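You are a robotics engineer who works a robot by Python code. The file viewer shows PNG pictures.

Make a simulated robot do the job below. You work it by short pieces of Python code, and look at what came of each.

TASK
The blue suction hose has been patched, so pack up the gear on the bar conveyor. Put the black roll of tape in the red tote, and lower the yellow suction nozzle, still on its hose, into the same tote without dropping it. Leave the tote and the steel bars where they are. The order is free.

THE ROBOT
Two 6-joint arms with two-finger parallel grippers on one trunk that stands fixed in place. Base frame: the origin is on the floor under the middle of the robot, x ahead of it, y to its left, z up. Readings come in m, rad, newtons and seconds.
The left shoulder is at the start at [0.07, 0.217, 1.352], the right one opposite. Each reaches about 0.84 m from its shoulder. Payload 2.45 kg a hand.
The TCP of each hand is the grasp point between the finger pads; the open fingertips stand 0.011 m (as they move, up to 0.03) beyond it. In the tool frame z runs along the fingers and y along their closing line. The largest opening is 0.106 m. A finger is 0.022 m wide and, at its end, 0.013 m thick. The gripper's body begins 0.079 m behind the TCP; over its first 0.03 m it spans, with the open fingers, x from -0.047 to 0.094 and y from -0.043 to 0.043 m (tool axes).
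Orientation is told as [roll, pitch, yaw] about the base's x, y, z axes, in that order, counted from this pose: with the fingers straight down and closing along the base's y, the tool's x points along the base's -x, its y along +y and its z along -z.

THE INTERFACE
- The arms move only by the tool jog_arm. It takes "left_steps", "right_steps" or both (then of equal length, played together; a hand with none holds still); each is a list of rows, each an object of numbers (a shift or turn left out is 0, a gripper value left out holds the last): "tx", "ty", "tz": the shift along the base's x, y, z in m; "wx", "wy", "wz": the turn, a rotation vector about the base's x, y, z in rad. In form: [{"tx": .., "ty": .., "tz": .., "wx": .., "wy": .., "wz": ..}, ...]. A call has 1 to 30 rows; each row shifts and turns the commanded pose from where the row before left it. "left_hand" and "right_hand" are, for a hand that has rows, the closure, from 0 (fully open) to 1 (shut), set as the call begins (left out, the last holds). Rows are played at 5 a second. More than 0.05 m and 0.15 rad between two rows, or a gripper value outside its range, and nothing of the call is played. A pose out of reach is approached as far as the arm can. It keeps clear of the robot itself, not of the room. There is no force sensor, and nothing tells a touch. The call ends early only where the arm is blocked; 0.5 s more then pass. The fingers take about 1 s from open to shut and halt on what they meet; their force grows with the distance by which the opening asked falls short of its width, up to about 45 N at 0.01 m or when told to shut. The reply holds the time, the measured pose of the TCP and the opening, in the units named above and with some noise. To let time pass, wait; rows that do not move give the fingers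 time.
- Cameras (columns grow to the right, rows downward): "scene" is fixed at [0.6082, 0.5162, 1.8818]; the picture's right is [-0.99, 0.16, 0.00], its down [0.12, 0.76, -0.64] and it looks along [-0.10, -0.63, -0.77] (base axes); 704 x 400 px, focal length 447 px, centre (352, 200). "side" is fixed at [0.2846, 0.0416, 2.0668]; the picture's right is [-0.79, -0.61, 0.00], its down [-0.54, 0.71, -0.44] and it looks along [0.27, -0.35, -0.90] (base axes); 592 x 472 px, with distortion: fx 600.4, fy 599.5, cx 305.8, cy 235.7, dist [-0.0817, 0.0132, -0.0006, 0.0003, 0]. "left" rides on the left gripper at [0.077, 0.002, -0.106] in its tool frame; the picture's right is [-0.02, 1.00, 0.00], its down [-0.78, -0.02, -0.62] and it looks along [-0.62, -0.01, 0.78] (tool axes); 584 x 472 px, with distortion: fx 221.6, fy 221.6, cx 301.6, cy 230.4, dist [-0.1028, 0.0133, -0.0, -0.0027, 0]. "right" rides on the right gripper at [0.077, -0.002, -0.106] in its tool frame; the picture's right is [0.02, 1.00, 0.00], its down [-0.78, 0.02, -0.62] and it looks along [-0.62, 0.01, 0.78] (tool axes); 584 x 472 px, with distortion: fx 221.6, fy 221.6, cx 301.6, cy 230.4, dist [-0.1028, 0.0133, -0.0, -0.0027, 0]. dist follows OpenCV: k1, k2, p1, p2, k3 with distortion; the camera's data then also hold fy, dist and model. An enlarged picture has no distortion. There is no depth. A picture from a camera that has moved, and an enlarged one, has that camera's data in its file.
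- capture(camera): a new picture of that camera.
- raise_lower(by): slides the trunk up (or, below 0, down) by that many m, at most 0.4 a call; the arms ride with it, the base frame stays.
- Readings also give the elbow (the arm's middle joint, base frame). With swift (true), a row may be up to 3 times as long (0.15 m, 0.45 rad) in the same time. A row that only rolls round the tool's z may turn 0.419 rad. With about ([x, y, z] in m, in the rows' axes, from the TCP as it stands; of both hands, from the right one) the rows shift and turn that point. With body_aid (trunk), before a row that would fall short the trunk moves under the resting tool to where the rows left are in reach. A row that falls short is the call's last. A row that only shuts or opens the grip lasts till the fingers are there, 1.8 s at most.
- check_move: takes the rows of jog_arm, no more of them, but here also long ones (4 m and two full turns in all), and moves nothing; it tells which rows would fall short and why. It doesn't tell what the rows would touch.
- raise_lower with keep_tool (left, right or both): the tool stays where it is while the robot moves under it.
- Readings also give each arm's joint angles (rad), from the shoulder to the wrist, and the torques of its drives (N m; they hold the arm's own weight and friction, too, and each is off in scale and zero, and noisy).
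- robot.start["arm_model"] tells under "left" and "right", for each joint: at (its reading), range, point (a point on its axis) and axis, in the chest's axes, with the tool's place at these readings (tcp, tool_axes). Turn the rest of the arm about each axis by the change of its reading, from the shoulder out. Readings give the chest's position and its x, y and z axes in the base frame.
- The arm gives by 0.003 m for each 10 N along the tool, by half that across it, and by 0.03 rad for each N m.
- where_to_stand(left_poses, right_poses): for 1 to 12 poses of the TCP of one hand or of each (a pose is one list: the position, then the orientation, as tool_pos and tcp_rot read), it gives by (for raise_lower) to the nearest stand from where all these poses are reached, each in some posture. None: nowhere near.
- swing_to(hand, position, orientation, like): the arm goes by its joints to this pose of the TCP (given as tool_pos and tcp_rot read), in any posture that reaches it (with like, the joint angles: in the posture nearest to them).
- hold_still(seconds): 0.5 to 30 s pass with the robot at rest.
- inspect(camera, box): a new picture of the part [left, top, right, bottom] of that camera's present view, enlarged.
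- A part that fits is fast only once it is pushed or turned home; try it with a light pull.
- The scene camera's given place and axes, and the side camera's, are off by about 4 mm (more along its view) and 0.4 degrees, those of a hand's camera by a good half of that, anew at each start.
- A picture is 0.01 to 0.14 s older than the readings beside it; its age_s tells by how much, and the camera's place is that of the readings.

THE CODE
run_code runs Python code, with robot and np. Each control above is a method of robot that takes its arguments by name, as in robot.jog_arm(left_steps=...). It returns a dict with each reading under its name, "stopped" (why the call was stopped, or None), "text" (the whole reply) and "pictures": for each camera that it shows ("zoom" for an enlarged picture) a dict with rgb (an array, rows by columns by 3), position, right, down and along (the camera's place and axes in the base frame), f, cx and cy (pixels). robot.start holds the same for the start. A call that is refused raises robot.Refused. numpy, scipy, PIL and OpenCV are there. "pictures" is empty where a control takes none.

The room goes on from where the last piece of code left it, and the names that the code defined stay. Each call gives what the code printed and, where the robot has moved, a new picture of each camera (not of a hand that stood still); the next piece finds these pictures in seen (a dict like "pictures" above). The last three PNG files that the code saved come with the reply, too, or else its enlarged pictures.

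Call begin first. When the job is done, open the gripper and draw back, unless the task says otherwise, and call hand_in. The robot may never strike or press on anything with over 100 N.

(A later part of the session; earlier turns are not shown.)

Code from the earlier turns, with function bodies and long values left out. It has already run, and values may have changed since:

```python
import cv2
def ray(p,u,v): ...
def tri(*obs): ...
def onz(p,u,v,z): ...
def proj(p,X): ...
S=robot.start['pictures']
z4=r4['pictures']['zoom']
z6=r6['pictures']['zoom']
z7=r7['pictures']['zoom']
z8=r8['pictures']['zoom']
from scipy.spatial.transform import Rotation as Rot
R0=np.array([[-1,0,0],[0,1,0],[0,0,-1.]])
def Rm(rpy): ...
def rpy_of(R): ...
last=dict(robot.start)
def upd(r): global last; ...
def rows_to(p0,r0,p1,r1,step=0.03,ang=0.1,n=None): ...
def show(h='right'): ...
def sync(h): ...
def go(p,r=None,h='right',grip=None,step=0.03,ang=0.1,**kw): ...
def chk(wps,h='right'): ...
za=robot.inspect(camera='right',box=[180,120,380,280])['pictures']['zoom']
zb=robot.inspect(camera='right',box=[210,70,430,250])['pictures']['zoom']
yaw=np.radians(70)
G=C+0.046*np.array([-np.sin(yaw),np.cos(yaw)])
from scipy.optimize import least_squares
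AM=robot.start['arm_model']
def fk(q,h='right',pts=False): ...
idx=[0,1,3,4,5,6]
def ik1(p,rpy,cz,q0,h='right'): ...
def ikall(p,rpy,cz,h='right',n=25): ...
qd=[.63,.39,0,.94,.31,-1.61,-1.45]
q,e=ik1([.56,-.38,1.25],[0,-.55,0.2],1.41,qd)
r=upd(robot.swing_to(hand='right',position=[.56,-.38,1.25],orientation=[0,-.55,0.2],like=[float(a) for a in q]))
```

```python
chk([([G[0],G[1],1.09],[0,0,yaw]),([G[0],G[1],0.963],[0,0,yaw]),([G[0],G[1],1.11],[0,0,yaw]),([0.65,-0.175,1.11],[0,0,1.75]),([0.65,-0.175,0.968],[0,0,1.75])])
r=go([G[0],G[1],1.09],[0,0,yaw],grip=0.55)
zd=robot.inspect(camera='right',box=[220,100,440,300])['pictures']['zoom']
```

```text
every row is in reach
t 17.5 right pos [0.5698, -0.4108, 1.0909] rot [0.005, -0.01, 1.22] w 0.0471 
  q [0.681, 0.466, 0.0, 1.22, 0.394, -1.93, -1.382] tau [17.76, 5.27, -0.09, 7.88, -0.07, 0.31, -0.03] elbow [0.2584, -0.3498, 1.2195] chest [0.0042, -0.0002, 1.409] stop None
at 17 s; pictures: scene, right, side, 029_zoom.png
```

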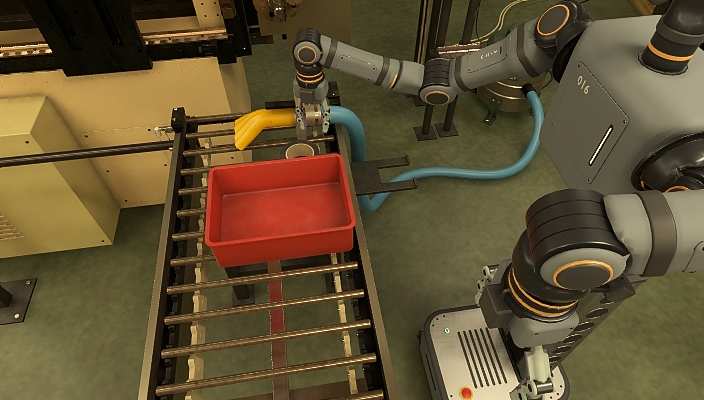

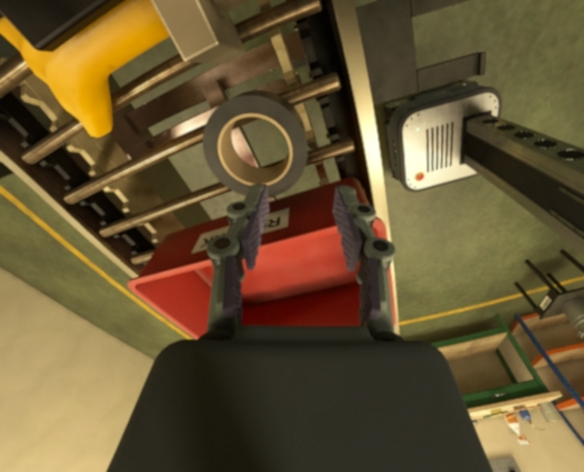

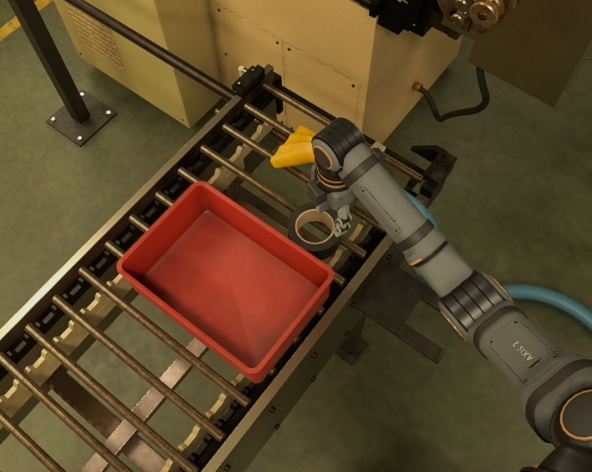

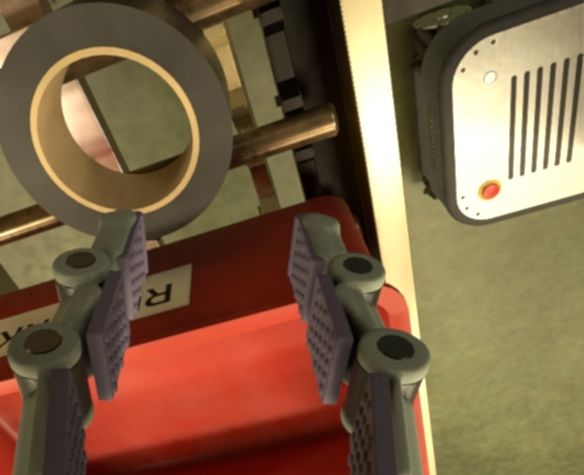

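```python
def fitring(obs,x0):
    def f(x):
        out=[]
        for p,pts in obs:
            for u,v in pts:
                o,rr=ray(p,u,v);X=o+rr*(x[2]-o[2])/rr[2]
                out.append(np.hypot(X[0]-x[0],X[1]-x[1])-x[3])
        return out
    s=least_squares(f,x0);return s.x.round(4),np.round(s.fun,4)
ring=[(zd,[(31,122),(105,46),(200,140),(125,215)]),(za,[(324,216),(446,216),(384,162),(384,272)]),(zb,[(367,188),(502,160),(450,113),(418,236)])]
print(fitring(ring,[.61,-.42,.97,.04]))
for z in(.965,.97,.975): print(z,[onz(zd,*a,z) for a in ring[0][1]],onz(zd,232,140,z))
print(tri((zd,115,130),(za,384,216),(zb,435,174)))
P=seen['right']
print('flange corners',tri((P,186,59),(za,231,267),(zb,300,238)),tri((P,218,43),(za,227,229),(zb,303,197)))
print('tote corner',tri((P,131,285),(z4,240,43)))
```

```text
(array([ 0.6163, -0.426 ,  0.9697,  0.0393]), array([-0.0033, -0.0022,  0.0012,  0.0006,  0.0003,  0.0004,  0.0005,
        0.0007,  0.0028, -0.0022, -0.0002,  0.0014]))
0.965 [array([ 0.6498, -0.4428,  0.965 ]), array([ 0.6033, -0.4597,  0.965 ]), array([ 0.5793, -0.4098,  0.965 ]), array([ 0.6298, -0.3859,  0.965 ])] [ 0.5651 -0.4049  0.965 ]
0.97 [array([ 0.6475, -0.4437,  0.97  ]), array([ 0.602 , -0.4602,  0.97  ]), array([ 0.5786, -0.4114,  0.97  ]), array([ 0.6279, -0.388 ,  0.97  ])] [ 0.5647 -0.4066  0.97  ]
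0.975 [array([ 0.6452, -0.4446,  0.975 ]), array([ 0.6008, -0.4607,  0.975 ]), array([ 0.5779, -0.413 ,  0.975 ]), array([ 0.6261, -0.3902,  0.975 ])] [ 0.5643 -0.4083  0.975 ]
(array([ 0.615 , -0.4268,  0.966 ]), [0.0005, 0.0004, 0.0001])
flange corners (array([ 0.6105, -0.5129,  1.0365]), [0.004, 0.0017, 0.0023]) (array([ 0.5892, -0.5135,  1.0324]), [0.004, 0.0016, 0.0025])
tote corner (array([ 0.8443, -0.3364,  1.0205]), [0.0027, 0.0027])
at 17 s; pictures: none, as the robot has not moved
```

```python
G=np.array([0.5725,-0.4105])
r=go([G[0],G[1],1.005],[0,0,yaw],step=0.015)
robot.inspect(camera='scene',box=[260,80,380,180]);robot.inspect(camera='side',box=[270,150,400,280])
```

```text
t 19.7 right pos [0.5727, -0.4117, 1.0056] rot [0.002, -0.009, 1.218] w 0.0471 
  q [0.628, 0.417, 0.0, 1.047, 0.347, -1.707, -1.422] tau [17.71, 5.5, -0.03, 8.28, 0.01, 0.19, 0.03] elbow [0.2525, -0.336, 1.2047] chest [0.0039, -0.0004, 1.409] stop None
at 20 s; pictures: scene, right, side, 032_zoom.png, 033_zoom.png
```

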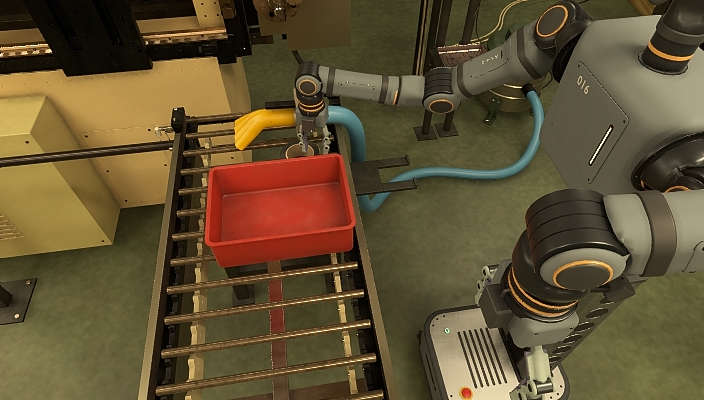

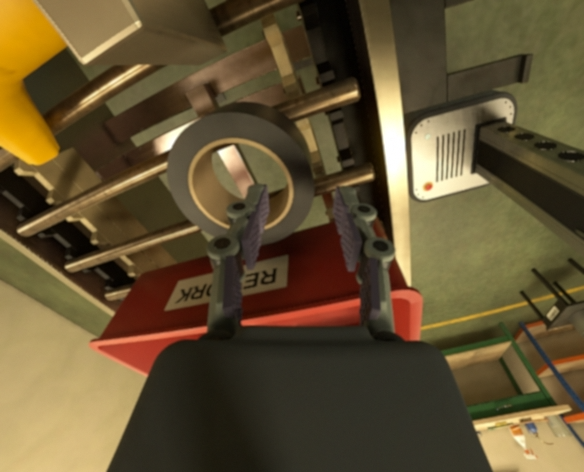

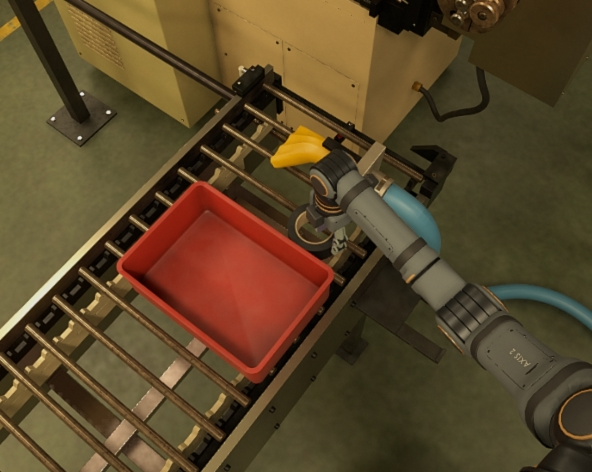

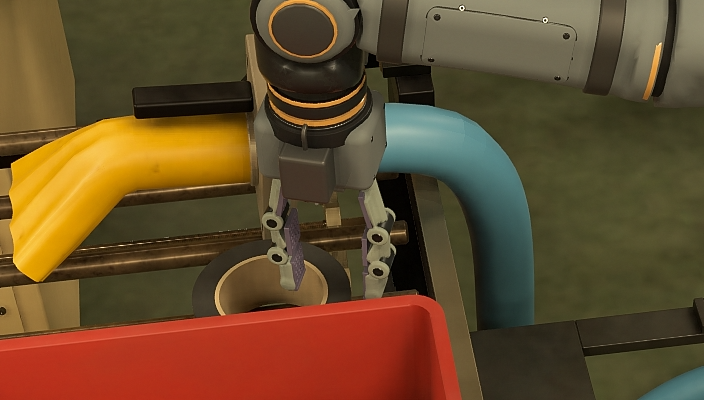

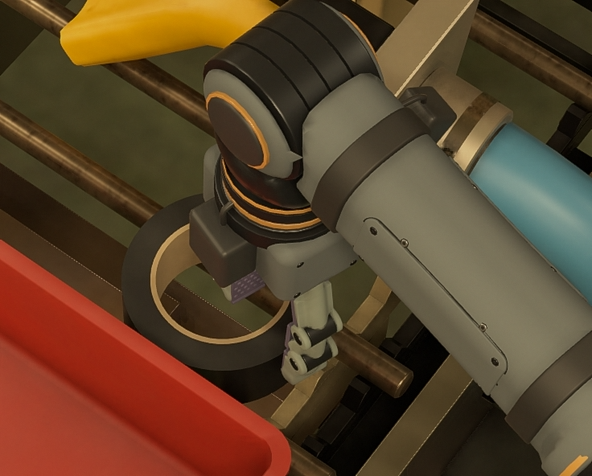

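```python
r=go([G[0],G[1],0.964],[0,0,yaw],step=0.01)
def grip(c,h='right',n=3):
    r=upd(robot.jog_arm(**{h+'_steps':[{'tx':0}]*n,h+'_hand':c}));show(h);return r
r=grip(0.72,n=4)
r=grip(1.0,n=5)
robot.inspect(camera='side',box=[270,150,400,280])
```

```text
t 21.2 right pos [0.5725, -0.4107, 0.965] rot [0.002, -0.009, 1.218] w 0.0471 
  q [0.628, 0.391, 0.0, 0.927, 0.321, -1.59, -1.449] tau [18.27, 5.07, 0.0, 8.03, -0.06, 0.27, 0.04] elbow [0.2562, -0.3291, 1.2063] chest [0.0039, -0.0004, 1.409] stop None
t 22.5 right pos [0.5723, -0.4105, 0.9655] rot [0.003, -0.007, 1.218] w 0.0291 
  q [0.628, 0.391, 0.0, 0.929, 0.321, -1.592, -1.449] tau [18.66, 5.78, -0.11, 7.72, -0.02, 0.2, -0.01] elbow [0.2562, -0.3291, 1.2063] chest [0.0039, -0.0004, 1.409] stop None
t 24.3 right pos [0.5728, -0.4103, 0.9654] rot [0.003, -0.009, 1.218] w 0.0179 
  q [0.632, 0.389, 0.0, 0.923, 0.321, -1.592, -1.449] tau [18.08, 5.93, -0.11, 7.82, -0.13, 0.2, 0.03] elbow [0.2562, -0.3291, 1.2063] chest [0.0039, -0.0002, 1.409] stop None
at 24 s; pictures: scene, right, side, 038_zoom.png
```

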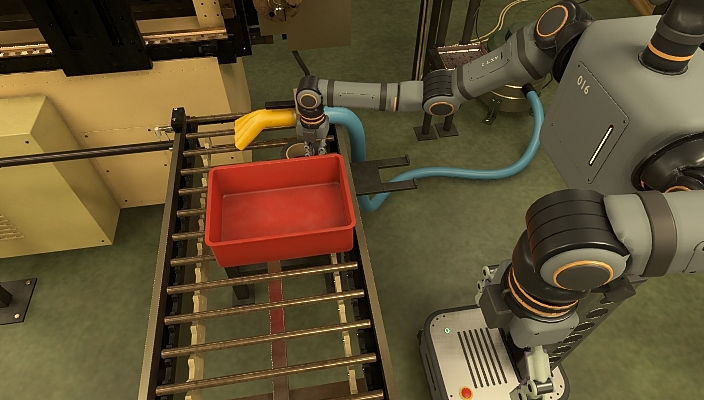

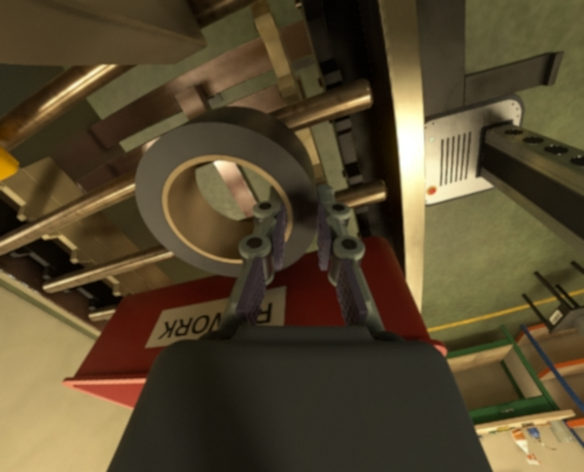

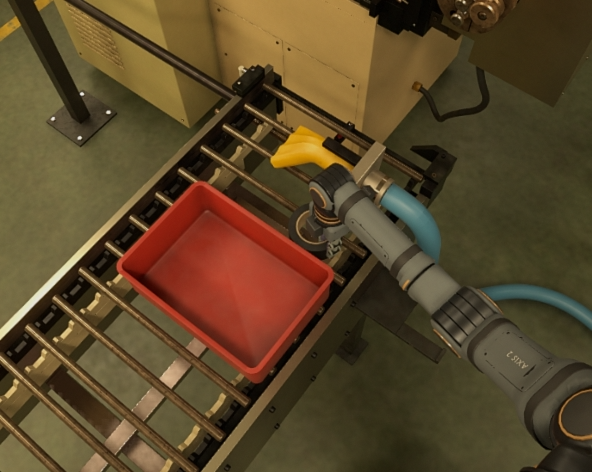

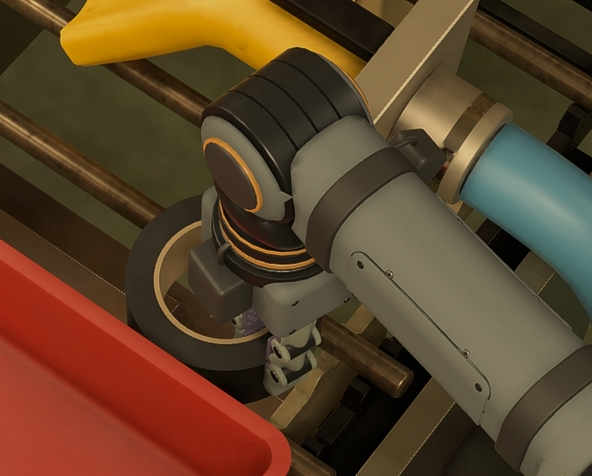

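```python
r=go([G[0],G[1],1.0],step=0.008)
r=go([G[0],G[1],1.11],step=0.02)
robot.inspect(camera='scene',box=[250,70,380,180])
```

```text
t 25.7 right pos [0.5705, -0.4111, 1.0007] rot [0.003, -0.007, 1.218] w 0.0179 
  q [0.621, 0.414, 0.0, 1.042, 0.346, -1.696, -1.424] tau [20.0, 6.48, -0.08, 8.34, 0.06, 0.29, -0.02] elbow [0.2512, -0.3374, 1.207] chest [0.0042, -0.0006, 1.409] stop None
t 27.4 right pos [0.572, -0.4127, 1.1101] rot [0.002, -0.009, 1.218] w 0.0179 
  q [0.717, 0.469, 0.0, 1.218, 0.387, -1.963, -1.384] tau [20.27, 5.32, -0.11, 8.24, -0.08, 0.31, -0.03] elbow [0.2695, -0.3496, 1.2313] chest [0.004, -0.0006, 1.409] stop None
at 27 s; pictures: scene, right, side, 042_zoom.png
```

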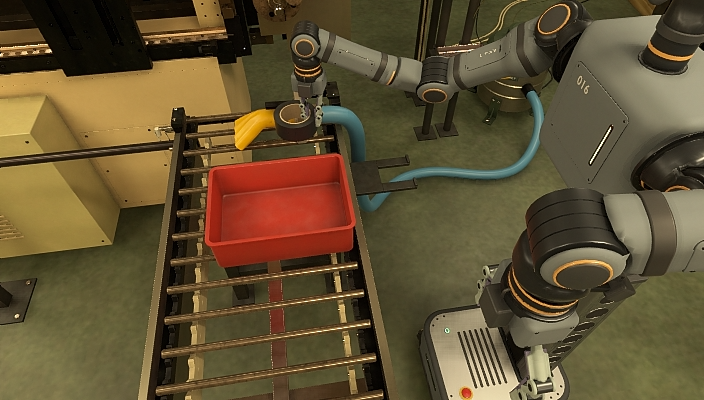

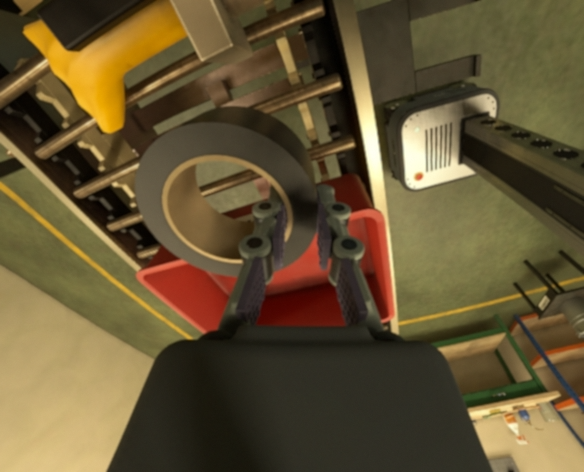

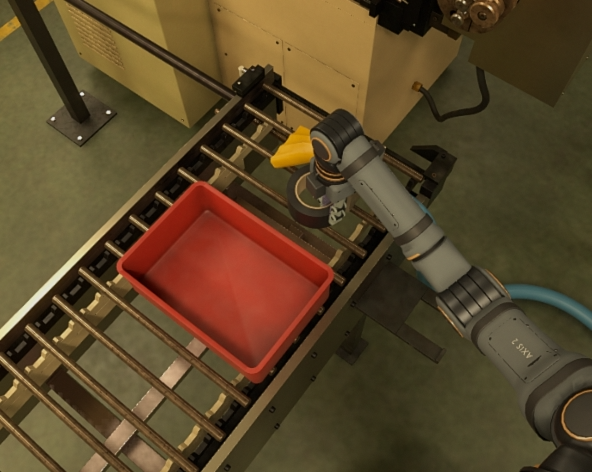

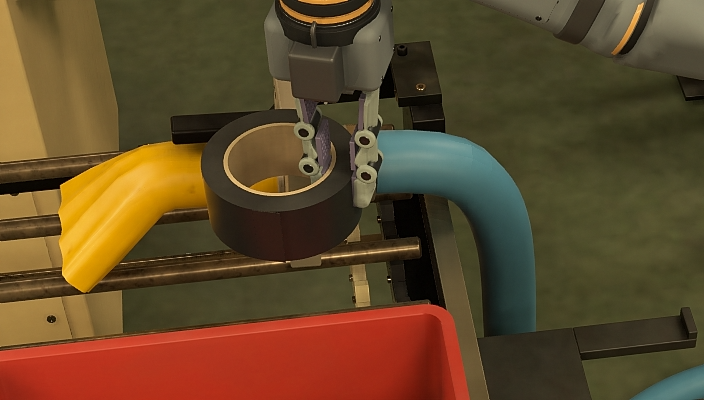

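```python
r=go([0.648,-0.185,1.11],[0,0,1.68],step=0.02)
ze=robot.inspect(camera='scene',box=[190,130,380,280])['pictures']['zoom']
Pt=r['pictures']['right']
```

```text
t 31.2 right pos [0.6483, -0.1846, 1.1083] rot [-0.004, -0.004, 1.677] w 0.0179 
  q [0.93, -0.059, 0.0, 0.956, -0.033, -1.881, -1.641] tau [23.95, -0.73, -0.1, 8.59, -0.03, 0.36, 0.0] elbow [0.3247, -0.1959, 1.2571] chest [0.0056, 0.0014, 1.4098] stop None
Traceback (most recent call last):
  File "code16", line 3, in <module>
    Pt=r['pictures']['right']
       ~~~~~~~~~~~~~^^^^^^^^^
KeyError: 'right'
at 31 s; pictures: scene, right, side, 045_zoom.png
```

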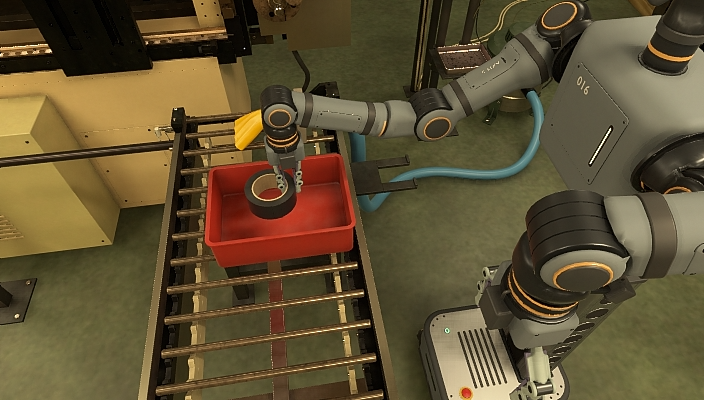

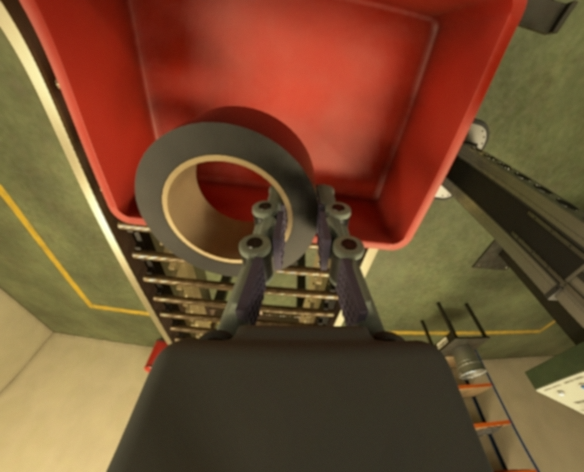

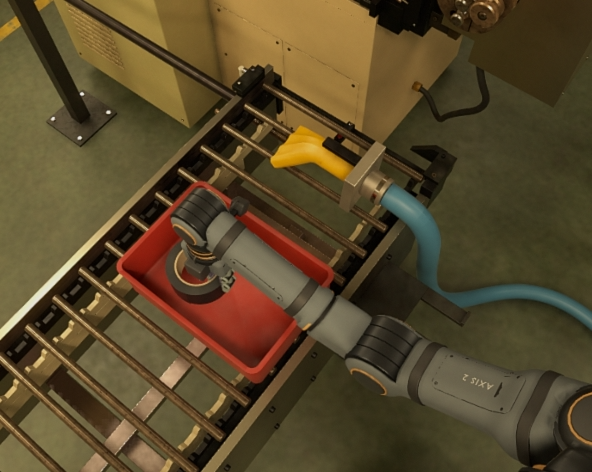

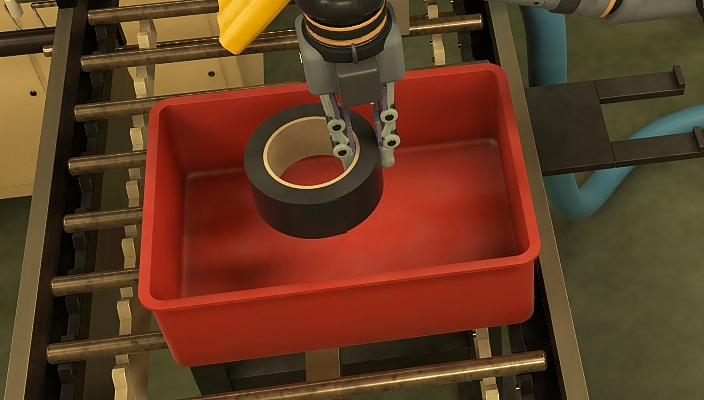

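```python
Pt=seen['right']
print('floor near -y corner',tri((Pt,436,20),(ze,496,141)))
print('rim near +y outer',tri((Pt,404,247),(ze,537,257),(z4,345,421)))
for z in (.925,.93): print(z,'floor corners',onz(Pt,436,20,z),onz(Pt,378,200,z),onz(Pt,300,193,z),onz(Pt,155,130,z),onz(ze,186,174,z))
for z in (1.025,1.03): print(z,'rim +y inner/outer',onz(Pt,375,241,z),onz(Pt,375,248,z),onz(Pt,135,216,z),onz(Pt,135,224,z))
print('tape',fitring([(Pt,[(163,200),(215,156),(262,175),(225,263)]),(ze,[(262,152),(310,116),(310,190)])],[.69,-.18,1.11,.038]))
print('tape ctr scene',tri((ze,310,153),(Pt,226,207)))
```

```text
floor near -y corner (array([ 0.5156, -0.3288,  0.924 ]), [0.0082, 0.0082])
rim near +y outer (array([ 0.5068, -0.1001,  1.0248]), [0.0045, 0.0046, 0.0002])
0.925 floor corners [ 0.5242 -0.3243  0.925 ] [ 0.5188 -0.1042  0.925 ] [ 0.6386 -0.0999  0.925 ] [ 0.8359 -0.1703  0.925 ] [ 0.8372 -0.3404  0.925 ]
0.93 floor corners [ 0.5265 -0.3232  0.93  ] [ 0.5212 -0.1069  0.93  ] [ 0.6389 -0.1026  0.93  ] [ 0.8327 -0.1718  0.93  ] [ 0.836  -0.3359  0.93  ]
1.025 rim +y inner/outer [ 0.5509 -0.105   1.025 ] [ 0.5471 -0.0943  1.025 ] [ 0.8219 -0.1058  1.025 ] [ 0.8259 -0.0941  1.025 ]
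1.03 rim +y inner/outer [ 0.5537 -0.1091  1.03  ] [ 0.55   -0.0987  1.03  ] [ 0.8176 -0.1099  1.03  ] [ 0.8215 -0.0985  1.03  ]
tape (array([ 0.6889, -0.1805,  1.112 ,  0.0393]), array([-0.002 , -0.0007, -0.0028, -0.0022,  0.0011,  0.004 ,  0.0026]))
tape ctr scene (array([ 0.6899, -0.186 ,  1.106 ]), [0.0014, 0.0014])
at 31 s; pictures: none, as the robot has not moved
```

```python
r=go([0.648,-0.177,1.07],step=0.015)
r=go([0.648,-0.177,0.985],step=0.015)
for z in (0.978,0.974,0.971):
    r=go([0.648,-0.177,z],step=0.003)
robot.inspect(camera='scene',box=[190,130,380,280])
```

```text
t 32.7 right pos [0.648, -0.1771, 1.0698] rot [-0.004, -0.004, 1.677] w 0.0179 
  q [0.908, -0.072, 0.0, 0.873, -0.04, -1.775, -1.63] tau [23.97, -1.34, 0.0, 9.02, 0.0, 0.4, 0.02] elbow [0.3227, -0.1956, 1.2504] chest [0.0055, 0.0016, 1.4098] stop None
t 34.6 right pos [0.6489, -0.1778, 0.9838] rot [-0.004, -0.004, 1.677] w 0.0179 
  q [0.918, -0.063, 0.0, 0.588, -0.033, -1.501, -1.625] tau [23.19, -1.43, -0.04, 9.12, -0.01, 0.26, -0.01] elbow [0.3255, -0.1954, 1.2536] chest [0.0056, 0.0016, 1.4098] stop None
t 36.1 right pos [0.6464, -0.1781, 0.9763] rot [-0.004, -0.004, 1.677] w 0.0179 
  q [0.913, -0.063, 0.0, 0.578, -0.035, -1.484, -1.625] tau [23.25, -1.73, -0.1, 9.3, -0.09, 0.27, 0.0] elbow [0.3218, -0.1997, 1.2506] chest [0.0057, 0.0016, 1.4098] stop None
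t 36.9 right pos [0.6461, -0.1761, 0.974] rot [-0.004, -0.004, 1.677] w 0.0179 
  q [0.918, -0.063, 0.0, 0.557, -0.033, -1.47, -1.623] tau [23.45, -1.3, -0.08, 8.72, -0.07, 0.34, 0.04] elbow [0.3228, -0.1959, 1.2552] chest [0.0057, 0.0016, 1.4098] stop None
t 37.8 right pos [0.6464, -0.1779, 0.9712] rot [-0.004, -0.004, 1.677] w 0.0179 
  q [0.923, -0.065, 0.0, 0.539, -0.035, -1.457, -1.623] tau [23.04, -1.32, -0.11, 9.01, -0.03, 0.34, 0.01] elbow [0.3244, -0.1997, 1.2555] chest [0.0057, 0.0016, 1.4098] stop None
at 38 s; pictures: scene, right, side, 052_zoom.png
```

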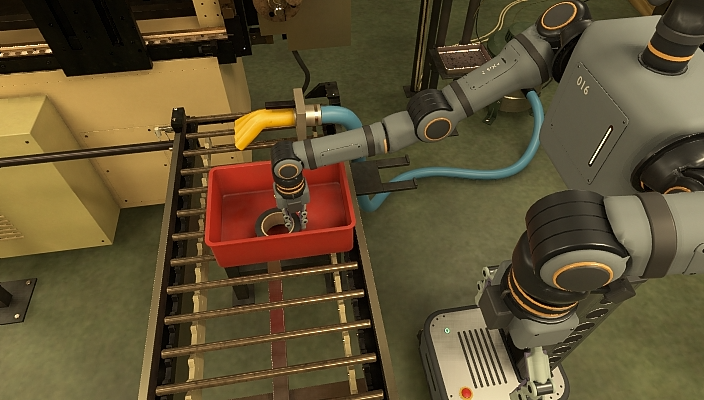

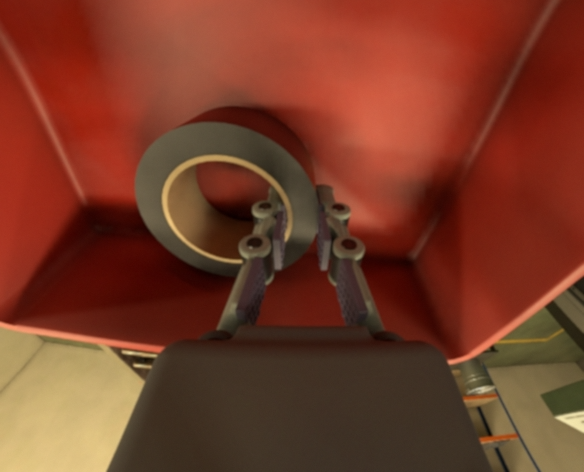

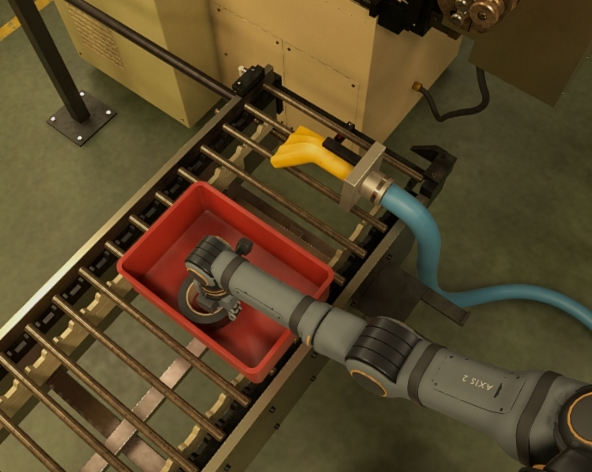

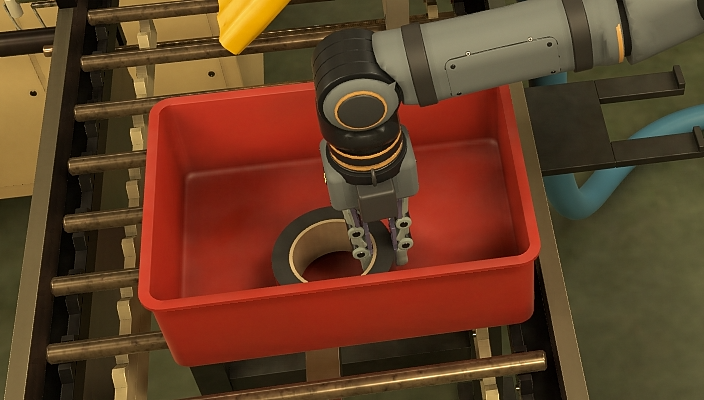

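```python
for z in (0.969,0.967,0.965):
    r=go([0.648,-0.177,z],step=0.003)
    if last['right_joint torques'][0]<21.5: break
```

```text
t 38.6 right pos [0.6472, -0.1782, 0.9692] rot [-0.004, -0.004, 1.677] w 0.0179 
  q [0.935, -0.063, 0.0, 0.51, -0.033, -1.438, -1.623] tau [22.85, -1.79, -0.15, 8.64, -0.09, 0.26, 0.06] elbow [0.3271, -0.1996, 1.2592] chest [0.0057, 0.0017, 1.4098] stop None
t 39.1 right pos [0.647, -0.1781, 0.9692] rot [-0.004, -0.005, 1.677] w 0.0179 
  q [0.944, -0.063, 0.0, 0.49, -0.031, -1.429, -1.623] tau [21.66, -1.08, -0.21, 7.53, 0.09, 0.46, 0.01] elbow [0.3277, -0.2006, 1.2608] chest [0.0037, 0.0013, 1.4091] stop None
t 39.9 right pos [0.6473, -0.1781, 0.9691] rot [0.002, -0.006, 1.677] w 0.0179 
  q [0.969, -0.061, 0.0, 0.445, -0.026, -1.414, -1.623] tau [18.24, -1.41, -0.04, 5.95, 0.24, 0.47, -0.04] elbow [0.334, -0.1993, 1.2676] chest [0.0036, 0.001, 1.4095] stop None
at 40 s; pictures: scene, side
```

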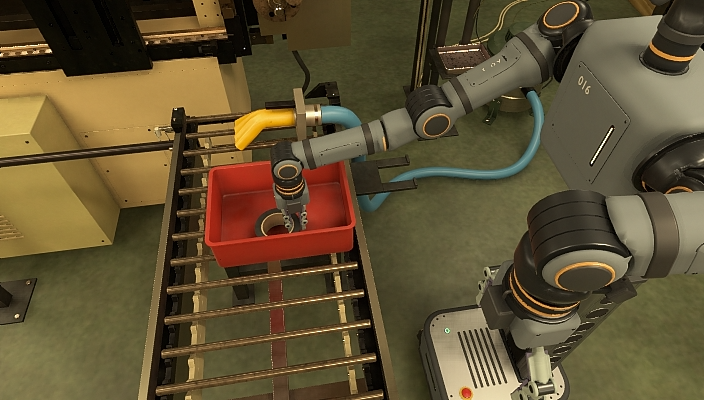

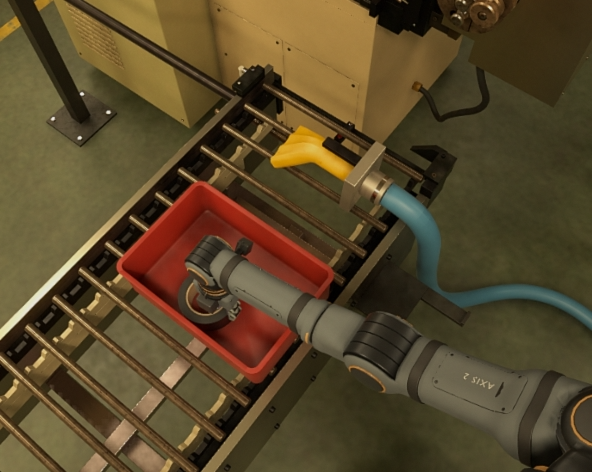

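```python
r=go([0.648,-0.177,0.968],step=0.003)
r=grip(0.55,n=5)
r=go([0.648,-0.177,1.03],step=0.012)
r=go([0.648,-0.177,1.11],step=0.025)
robot.inspect(camera='scene',box=[190,130,380,280])
```

```text
t 40.5 right pos [0.6473, -0.1781, 0.9691] rot [0.002, -0.006, 1.677] w 0.0179 
  q [0.958, -0.061, 0.0, 0.468, -0.028, -1.426, -1.623] tau [21.27, -1.78, -0.09, 7.92, 0.04, 0.32, -0.04] elbow [0.3283, -0.1995, 1.2645] chest [0.0048, 0.0011, 1.4089] stop None
t 42.1 right pos [0.6474, -0.1777, 0.967] rot [0.004, -0.006, 1.677] w 0.0472 
  q [0.969, -0.063, 0.0, 0.445, -0.028, -1.414, -1.621] tau [21.97, -1.2, 0.04, 8.25, -0.01, 0.19, 0.0] elbow [0.3317, -0.1981, 1.266] chest [0.005, 0.0011, 1.409] stop None
t 43.8 right pos [0.6477, -0.1786, 1.0311] rot [0.002, -0.006, 1.677] w 0.0472 
  q [0.895, -0.066, 0.0, 0.773, -0.035, -1.669, -1.628] tau [22.42, -1.85, 0.01, 7.97, -0.02, 0.18, 0.01] elbow [0.3171, -0.1985, 1.247] chest [0.0049, 0.0012, 1.409] stop None
t 45.7 right pos [0.6482, -0.178, 1.1114] rot [0.004, -0.006, 1.677] w 0.0472 
  q [0.948, -0.072, 0.0, 0.927, -0.037, -1.876, -1.63] tau [22.73, -0.96, -0.09, 8.0, 0.01, 0.3, 0.01] elbow [0.3298, -0.1967, 1.2589] chest [0.0049, 0.0012, 1.409] stop None
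at 46 s; pictures: scene, right, side, 062_zoom.png
```

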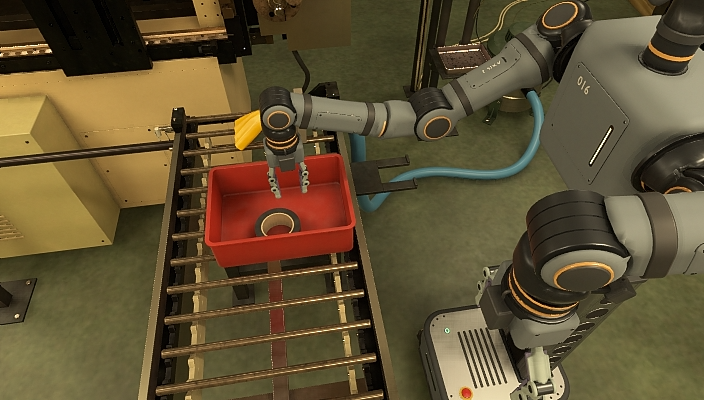

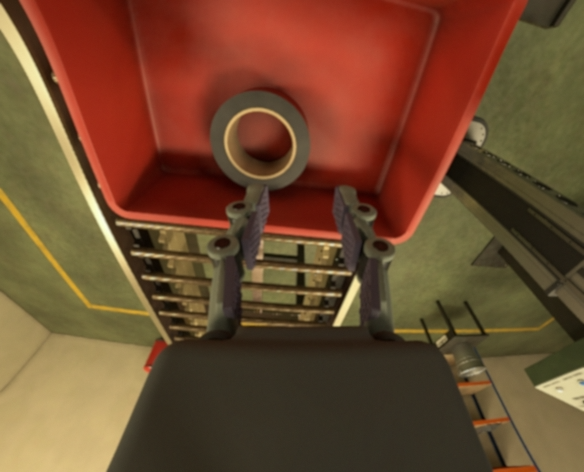

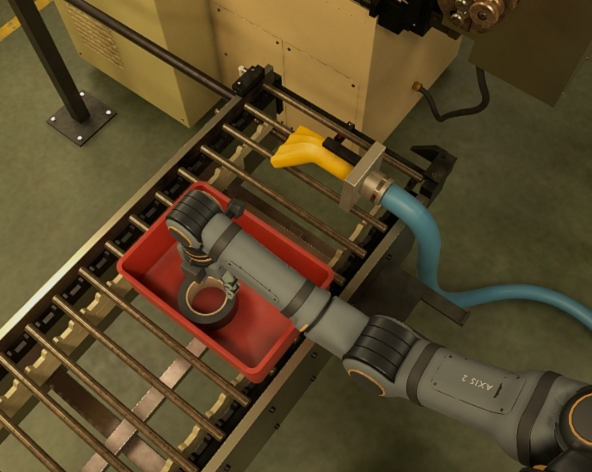

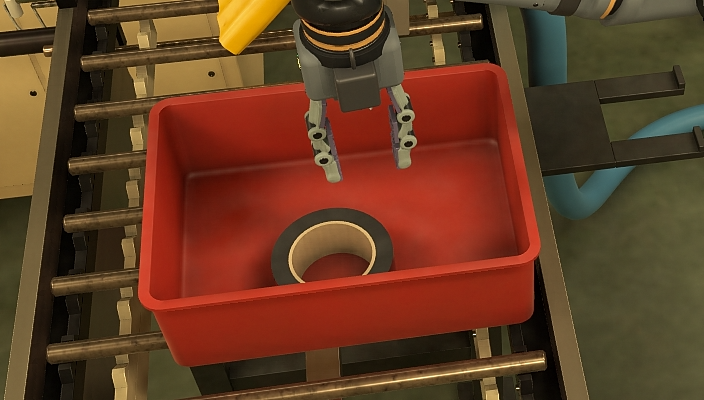

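```python
def bluemask(p):
    hsv=cv2.cvtColor(np.ascontiguousarray(p['rgb']).astype(np.uint8),cv2.COLOR_RGB2HSV)
    return ((hsv[...,0]>80)&(hsv[...,0]<112)&(hsv[...,1]>55)&(hsv[...,2]>25))
def carve(views,need,lim=((-0.3,0.7),(-1.3,-0.1),(0.0,1.25)),d=0.0125):
    g=np.stack(np.meshgrid(*[np.arange(a,b,d) for a,b in lim],indexing='ij'),-1).reshape(-1,3)
    cnt=np.zeros(len(g),int)
    for p in views:
        m=bluemask(p);X=g-np.array(p['position'])
        c=np.stack([X@np.array(p['right']),X@np.array(p['down']),X@np.array(p['along'])],1)
        x=c[:,0]/c[:,2];y=c[:,1]/c[:,2];r2=x*x+y*y;k=p.get('dist',np.zeros(5))
        s=1+k[0]*r2+k[1]*r2*r2
        u=(x*s+2*k[2]*x*y+k[3]*(r2+2*x*x))*p['f']+p['cx'];v=(y*s+k[2]*(r2+2*y*y)+2*k[3]*x*y)*p.get('fy',p['f'])+p['cy']
        ok=(c[:,2]>0.05)&(u>=0)&(u<m.shape[1]-1)&(v>=0)&(v<m.shape[0]-1)
        h=np.zeros(len(g),bool);h[ok]=m[v[ok].round().astype(int),u[ok].round().astype(int)];cnt+=h
    return g[cnt>=need]
V=carve([S['scene'],S['side'],S['left'],S['right']],3)
for z in np.arange(0,1.05,0.075):
    s=V[(V[:,2]>=z)&(V[:,2]<z+.075)]
    if len(s): print(round(z,2),len(s),s.mean(0).round(3),s.min(0).round(2),s.max(0).round(2))
P=Pt
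print('fork',tri((z7,284,312),(z8,324,201),(z6,230,252)),tri((z7,231,391),(z8,451,204),(z6,246,314)),tri((z7,50,267),(z8,452,404)))
print('base corner',onz(S['scene'],425,320,0.2),onz(S['right'],338,58,0.2),onz(S['right'],425,60,0.2))
```

```text
0.0 652 [ 0.139 -1.042  0.031] [-0.02 -1.15  0.  ] [ 0.3  -0.89  0.06]
0.08 523 [ 0.166 -0.979  0.103] [-0.01 -1.11  0.08] [ 0.33 -0.84  0.14]
0.15 261 [ 0.222 -0.896  0.175] [ 0.   -1.05  0.15] [ 0.35 -0.79  0.21]
0.22 93 [ 0.302 -0.798  0.251] [ 0.15 -0.95  0.22] [ 0.36 -0.75  0.29]
0.3 47 [ 0.339 -0.743  0.326] [ 0.29 -0.79  0.3 ] [ 0.39 -0.71  0.36]
0.38 32 [ 0.375 -0.702  0.408] [ 0.35 -0.73  0.38] [ 0.4  -0.68  0.44]
0.45 20 [ 0.39  -0.684  0.479] [ 0.38 -0.7   0.45] [ 0.4  -0.66  0.51]
0.52 6 [ 0.385 -0.66   0.529] [ 0.38 -0.68  0.52] [ 0.4  -0.65  0.54]
0.68 7 [ 0.407 -0.625  0.734] [ 0.4  -0.64  0.73] [ 0.41 -0.61  0.74]
0.75 13 [ 0.412 -0.602  0.758] [ 0.39 -0.63  0.75] [ 0.44 -0.59  0.78]
0.82 13 [ 0.429 -0.594  0.883] [ 0.43 -0.61  0.88] [ 0.44 -0.56  0.89]
0.9 119 [ 0.456 -0.586  0.935] [ 0.43 -0.64  0.9 ] [ 0.51 -0.55  0.96]
0.98 65 [ 0.473 -0.56   0.991] [ 0.43 -0.6   0.98] [ 0.53 -0.53  1.03]
fork (array([ 0.2574, -0.5034,  0.8222]), [0.0197, 0.0189, 0.0076]) (array([ 0.2574, -0.3868,  0.8038]), [0.0016, 0.0077, 0.006]) (array([ 0.4807, -0.3899,  0.7846]), [0.001, 0.001])
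base corner [ 0.1977 -0.197   0.2   ] [ 0.2365 -0.1959  0.2   ] [0.2126 0.2242 0.2   ]
at 46 s; pictures: none, as the robot has not moved
```

```python
chk([([0.60,-0.36,1.14],[0,-0.2,0.7]),([0.545,-0.568,1.12],[0,-0.22,0]),([0.557,-0.568,0.985],[0,-0.22,0])])
r=go([0.60,-0.36,1.14],[0,-0.2,0.7],grip=0.12,ang=0.12)
r=go([0.54,-0.568,1.11],[0,-0.22,0],ang=0.12)
zf=robot.inspect(camera='right',box=[190,40,420,260])['pictures']['zoom']
zg=robot.inspect(camera='scene',box=[225,50,385,170])['pictures']['zoom']
```

```text
every row is in reach
t 48.0 right pos [0.6005, -0.3603, 1.1395] rot [0.002, -0.202, 0.696] w 0.0932 
  q [0.717, 0.44, 0.0, 1.323, 0.531, -1.913, -0.75] tau [18.08, 5.07, -0.16, 7.75, 0.23, 0.46, 0.04] elbow [0.2673, -0.3443, 1.2268] chest [0.0035, -0.0013, 1.4095] stop None
t 50.2 right pos [0.5386, -0.5722, 1.1089] rot [0.002, -0.223, -0.004] w 0.0932 
  q [0.552, 0.88, 0.0, 1.14, 0.819, -1.611, -0.325] tau [14.84, 11.83, -0.1, 6.64, 0.14, 0.55, 0.0] elbow [0.1932, -0.4451, 1.2649] chest [0.0037, -0.0025, 1.4094] stop None
at 50 s; pictures: scene, right, side, 067_zoom.png, 068_zoom.png
```

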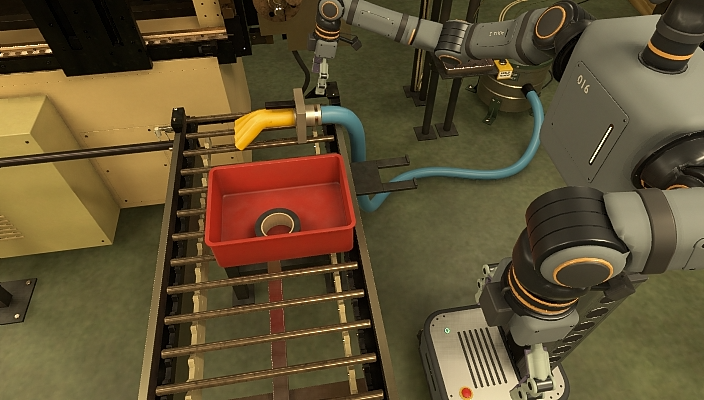

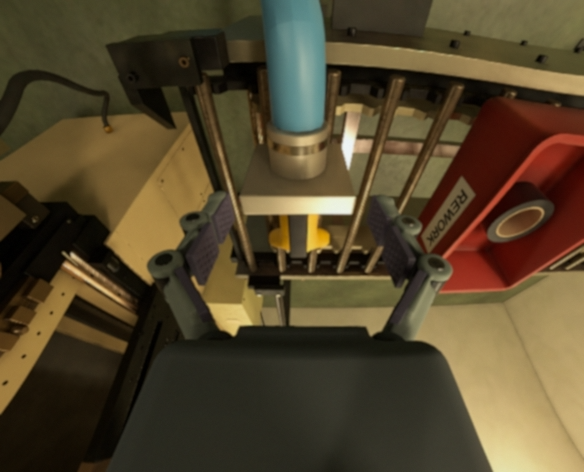

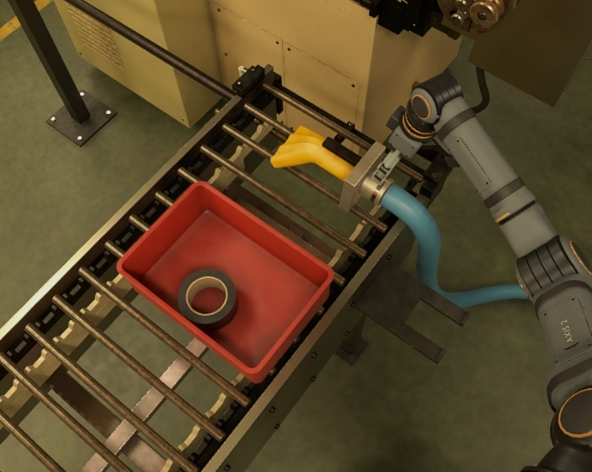

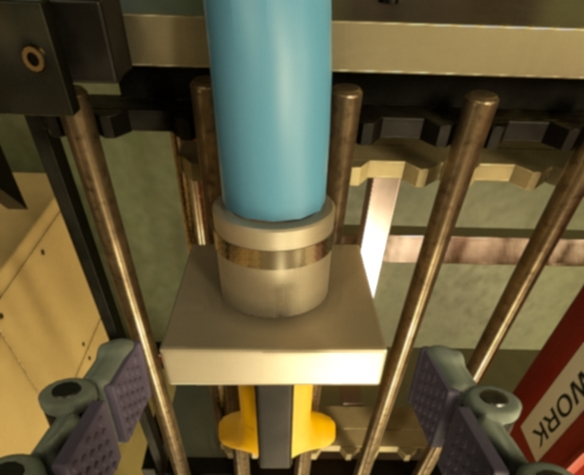

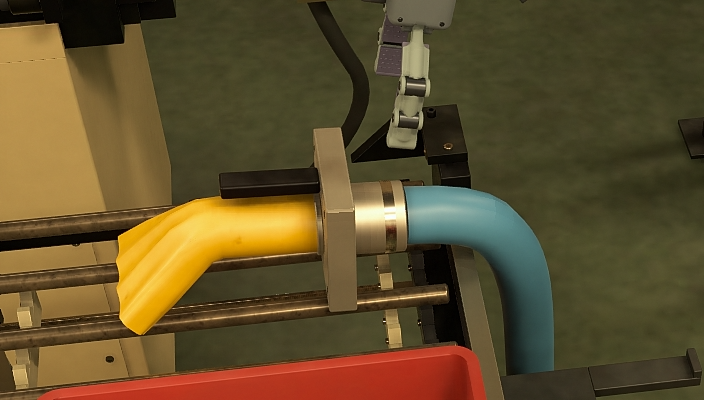

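```python
print('near -y',tri((zf,160,349),(zb,76,194),(za,12,229)),tri((zf,160,349),(zg,340,128)))
print('near +y',tri((zf,387,350),(zb,303,197),(za,227,229)),tri((zf,387,350),(zg,355,210)))
print('far +y',tri((zf,379,384),(zb,300,238),(za,231,267)))
print('bottom near +y',tri((zf,360,245),(zb,294,102),(za,254,157)),tri((zf,360,245),(zg,357,310)))
print('bottom near -y',tri((zf,192,245),(zb,108,100)))
for z in (1.01,1.015): print('cuff top end, root',onz(zf,273,229,z),onz(zf,273,318,z))
print('cuff sides',onz(zf,213,208,0.982),onz(zf,336,208,0.982))
print('tip',tri((zf,335,430),(zg,137,333)),tri((zf,218,430),(zg,120,238)))
```

```text
near -y (array([ 0.5936, -0.6324,  1.0296]), [0.0012, 0.0015, 0.0006]) (array([ 0.5797, -0.6284,  1.0452]), [0.0012, 0.0012])
near +y (array([ 0.5912, -0.5154,  1.0301]), [0.0006, 0.0009, 0.0004]) (array([ 0.5787, -0.5187,  1.0409]), [0.0016, 0.0016])
far +y (array([ 0.6139, -0.515 ,  1.0329]), [0.0006, 0.001, 0.0004])
bottom near +y (array([ 0.5965, -0.5151,  0.9185]), [0.0015, 0.0019, 0.0008]) (array([ 0.5878, -0.5167,  0.9259]), [0.0032, 0.0032])
bottom near -y (array([ 0.6072, -0.6357,  0.9017]), [0.0003, 0.0003])
cuff top end, root [ 0.5372 -0.5749  1.01  ] [ 0.5869 -0.5748  1.01  ]
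cuff top end, root [ 0.5346 -0.5749  1.015 ] [ 0.583  -0.5748  1.015 ]
cuff sides [ 0.5417 -0.6052  0.982 ] [ 0.5405 -0.5441  0.982 ]
tip (array([ 0.7876, -0.5114,  0.9319]), [0.0018, 0.0018]) (array([ 0.7987, -0.6355,  0.9334]), [0.0056, 0.0056])
at 50 s; pictures: none, as the robot has not moved
```

```python
r=go([0.548,-0.569,1.04],[0,-0.22,0],step=0.015)
r=go([0.560,-0.569,0.985],[0,-0.22,0],step=0.01)
robot.inspect(camera='scene',box=[245,60,365,160]);robot.inspect(camera='side',box=[310,110,440,240])
```

```text
t 52.3 right pos [0.5478, -0.5702, 1.0399] rot [-0.001, -0.226, -0.003] w 0.0932 
  q [0.545, 0.782, 0.0, 0.991, 0.737, -1.461, -0.394] tau [14.74, 10.91, -0.08, 7.16, 0.12, 0.43, 0.04] elbow [0.2047, -0.4246, 1.246] chest [0.0039, -0.002, 1.4094] stop None
t 53.9 right pos [0.5588, -0.5694, 0.9849] rot [0.0, -0.224, -0.003] w 0.0932 
  q [0.646, 0.682, 0.0, 0.728, 0.637, -1.311, -0.506] tau [16.16, 9.45, -0.01, 7.77, 0.04, 0.56, 0.03] elbow [0.2318, -0.4033, 1.2412] chest [0.0038, -0.0008, 1.41] stop None
at 54 s; pictures: scene, right, side, 072_zoom.png, 073_zoom.png
```

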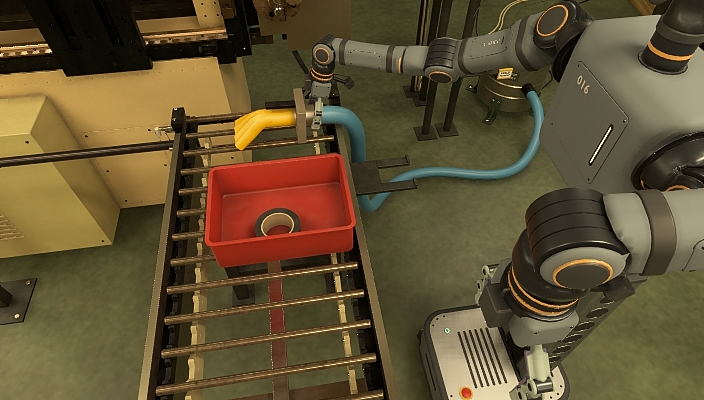

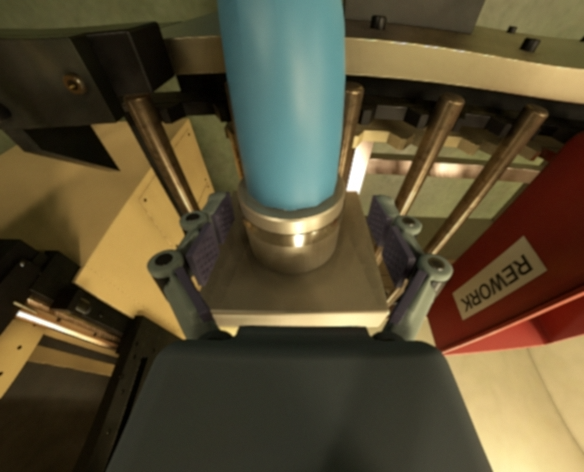

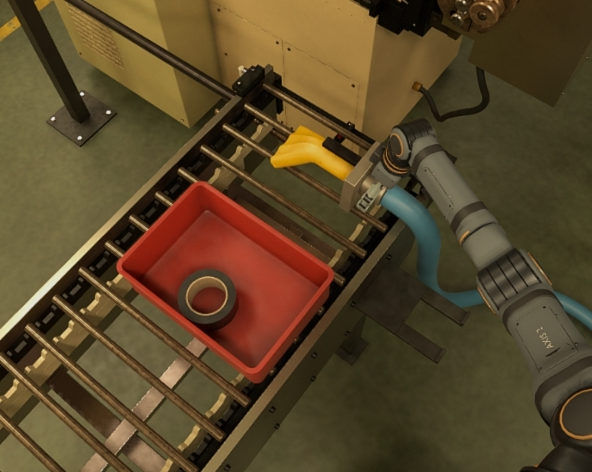

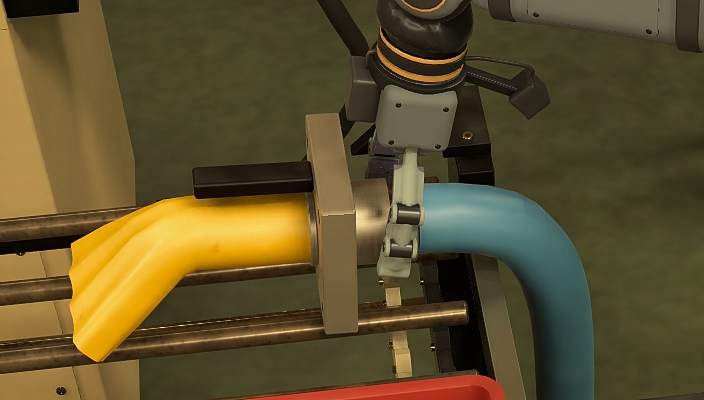

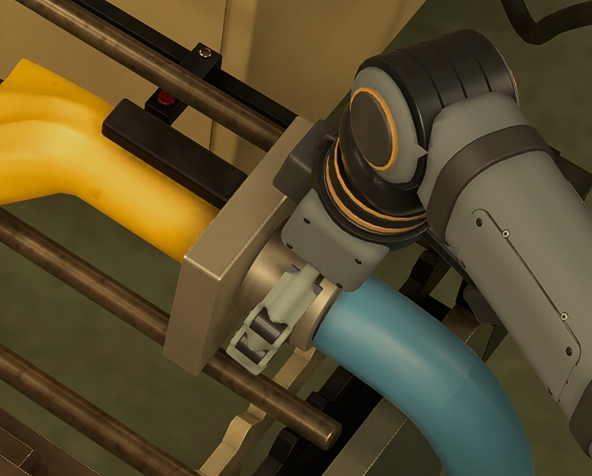

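```python
r=go([0.564,-0.574,0.984],[0,-0.22,0],step=0.004)
r=grip(0.36,n=4)
r=grip(1.0,n=5)
g0=robot.capture(camera='right')['pictures']['right']
r=go([0.564,-0.574,1.005],step=0.005)
robot.inspect(camera='scene',box=[225,60,385,170])
```

```text
t 54.6 right pos [0.5627, -0.5735, 0.9848] rot [0.0, -0.224, -0.003] w 0.0932 
  q [0.693, 0.675, 0.0, 0.663, 0.618, -1.293, -0.532] tau [16.18, 9.28, -0.05, 7.7, 0.1, 0.54, 0.06] elbow [0.2417, -0.4047, 1.2521] chest [0.004, -0.0008, 1.41] stop None
t 56.0 right pos [0.5623, -0.574, 0.9852] rot [0.002, -0.221, -0.003] w 0.0681 
  q [0.695, 0.675, 0.0, 0.66, 0.618, -1.295, -0.536] tau [16.64, 9.28, -0.04, 7.59, 0.14, 0.48, -0.01] elbow [0.2379, -0.4029, 1.2483] chest [0.0037, -0.0008, 1.41] stop None
t 57.8 right pos [0.5619, -0.5756, 0.9841] rot [-0.002, -0.225, -0.004] w 0.0651 
  q [0.695, 0.675, 0.0, 0.661, 0.614, -1.29, -0.534] tau [16.55, 6.5, -0.06, 7.41, 0.79, 0.38, 0.02] elbow [0.2407, -0.4016, 1.2502] chest [0.0037, -0.002, 1.4092] stop None
t 59.9 right pos [0.5641, -0.5752, 1.0052] rot [-0.005, -0.218, -0.003] w 0.0651 
  q [0.661, 0.702, 0.0, 0.766, 0.634, -1.363, -0.492] tau [23.69, 13.46, -0.04, 11.77, 0.82, 1.04, 0.04] elbow [0.2327, -0.4082, 1.2482] chest [0.0065, -0.0034, 1.4101] stop None
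at 60 s; pictures: scene, right, side, 080_zoom.png
```

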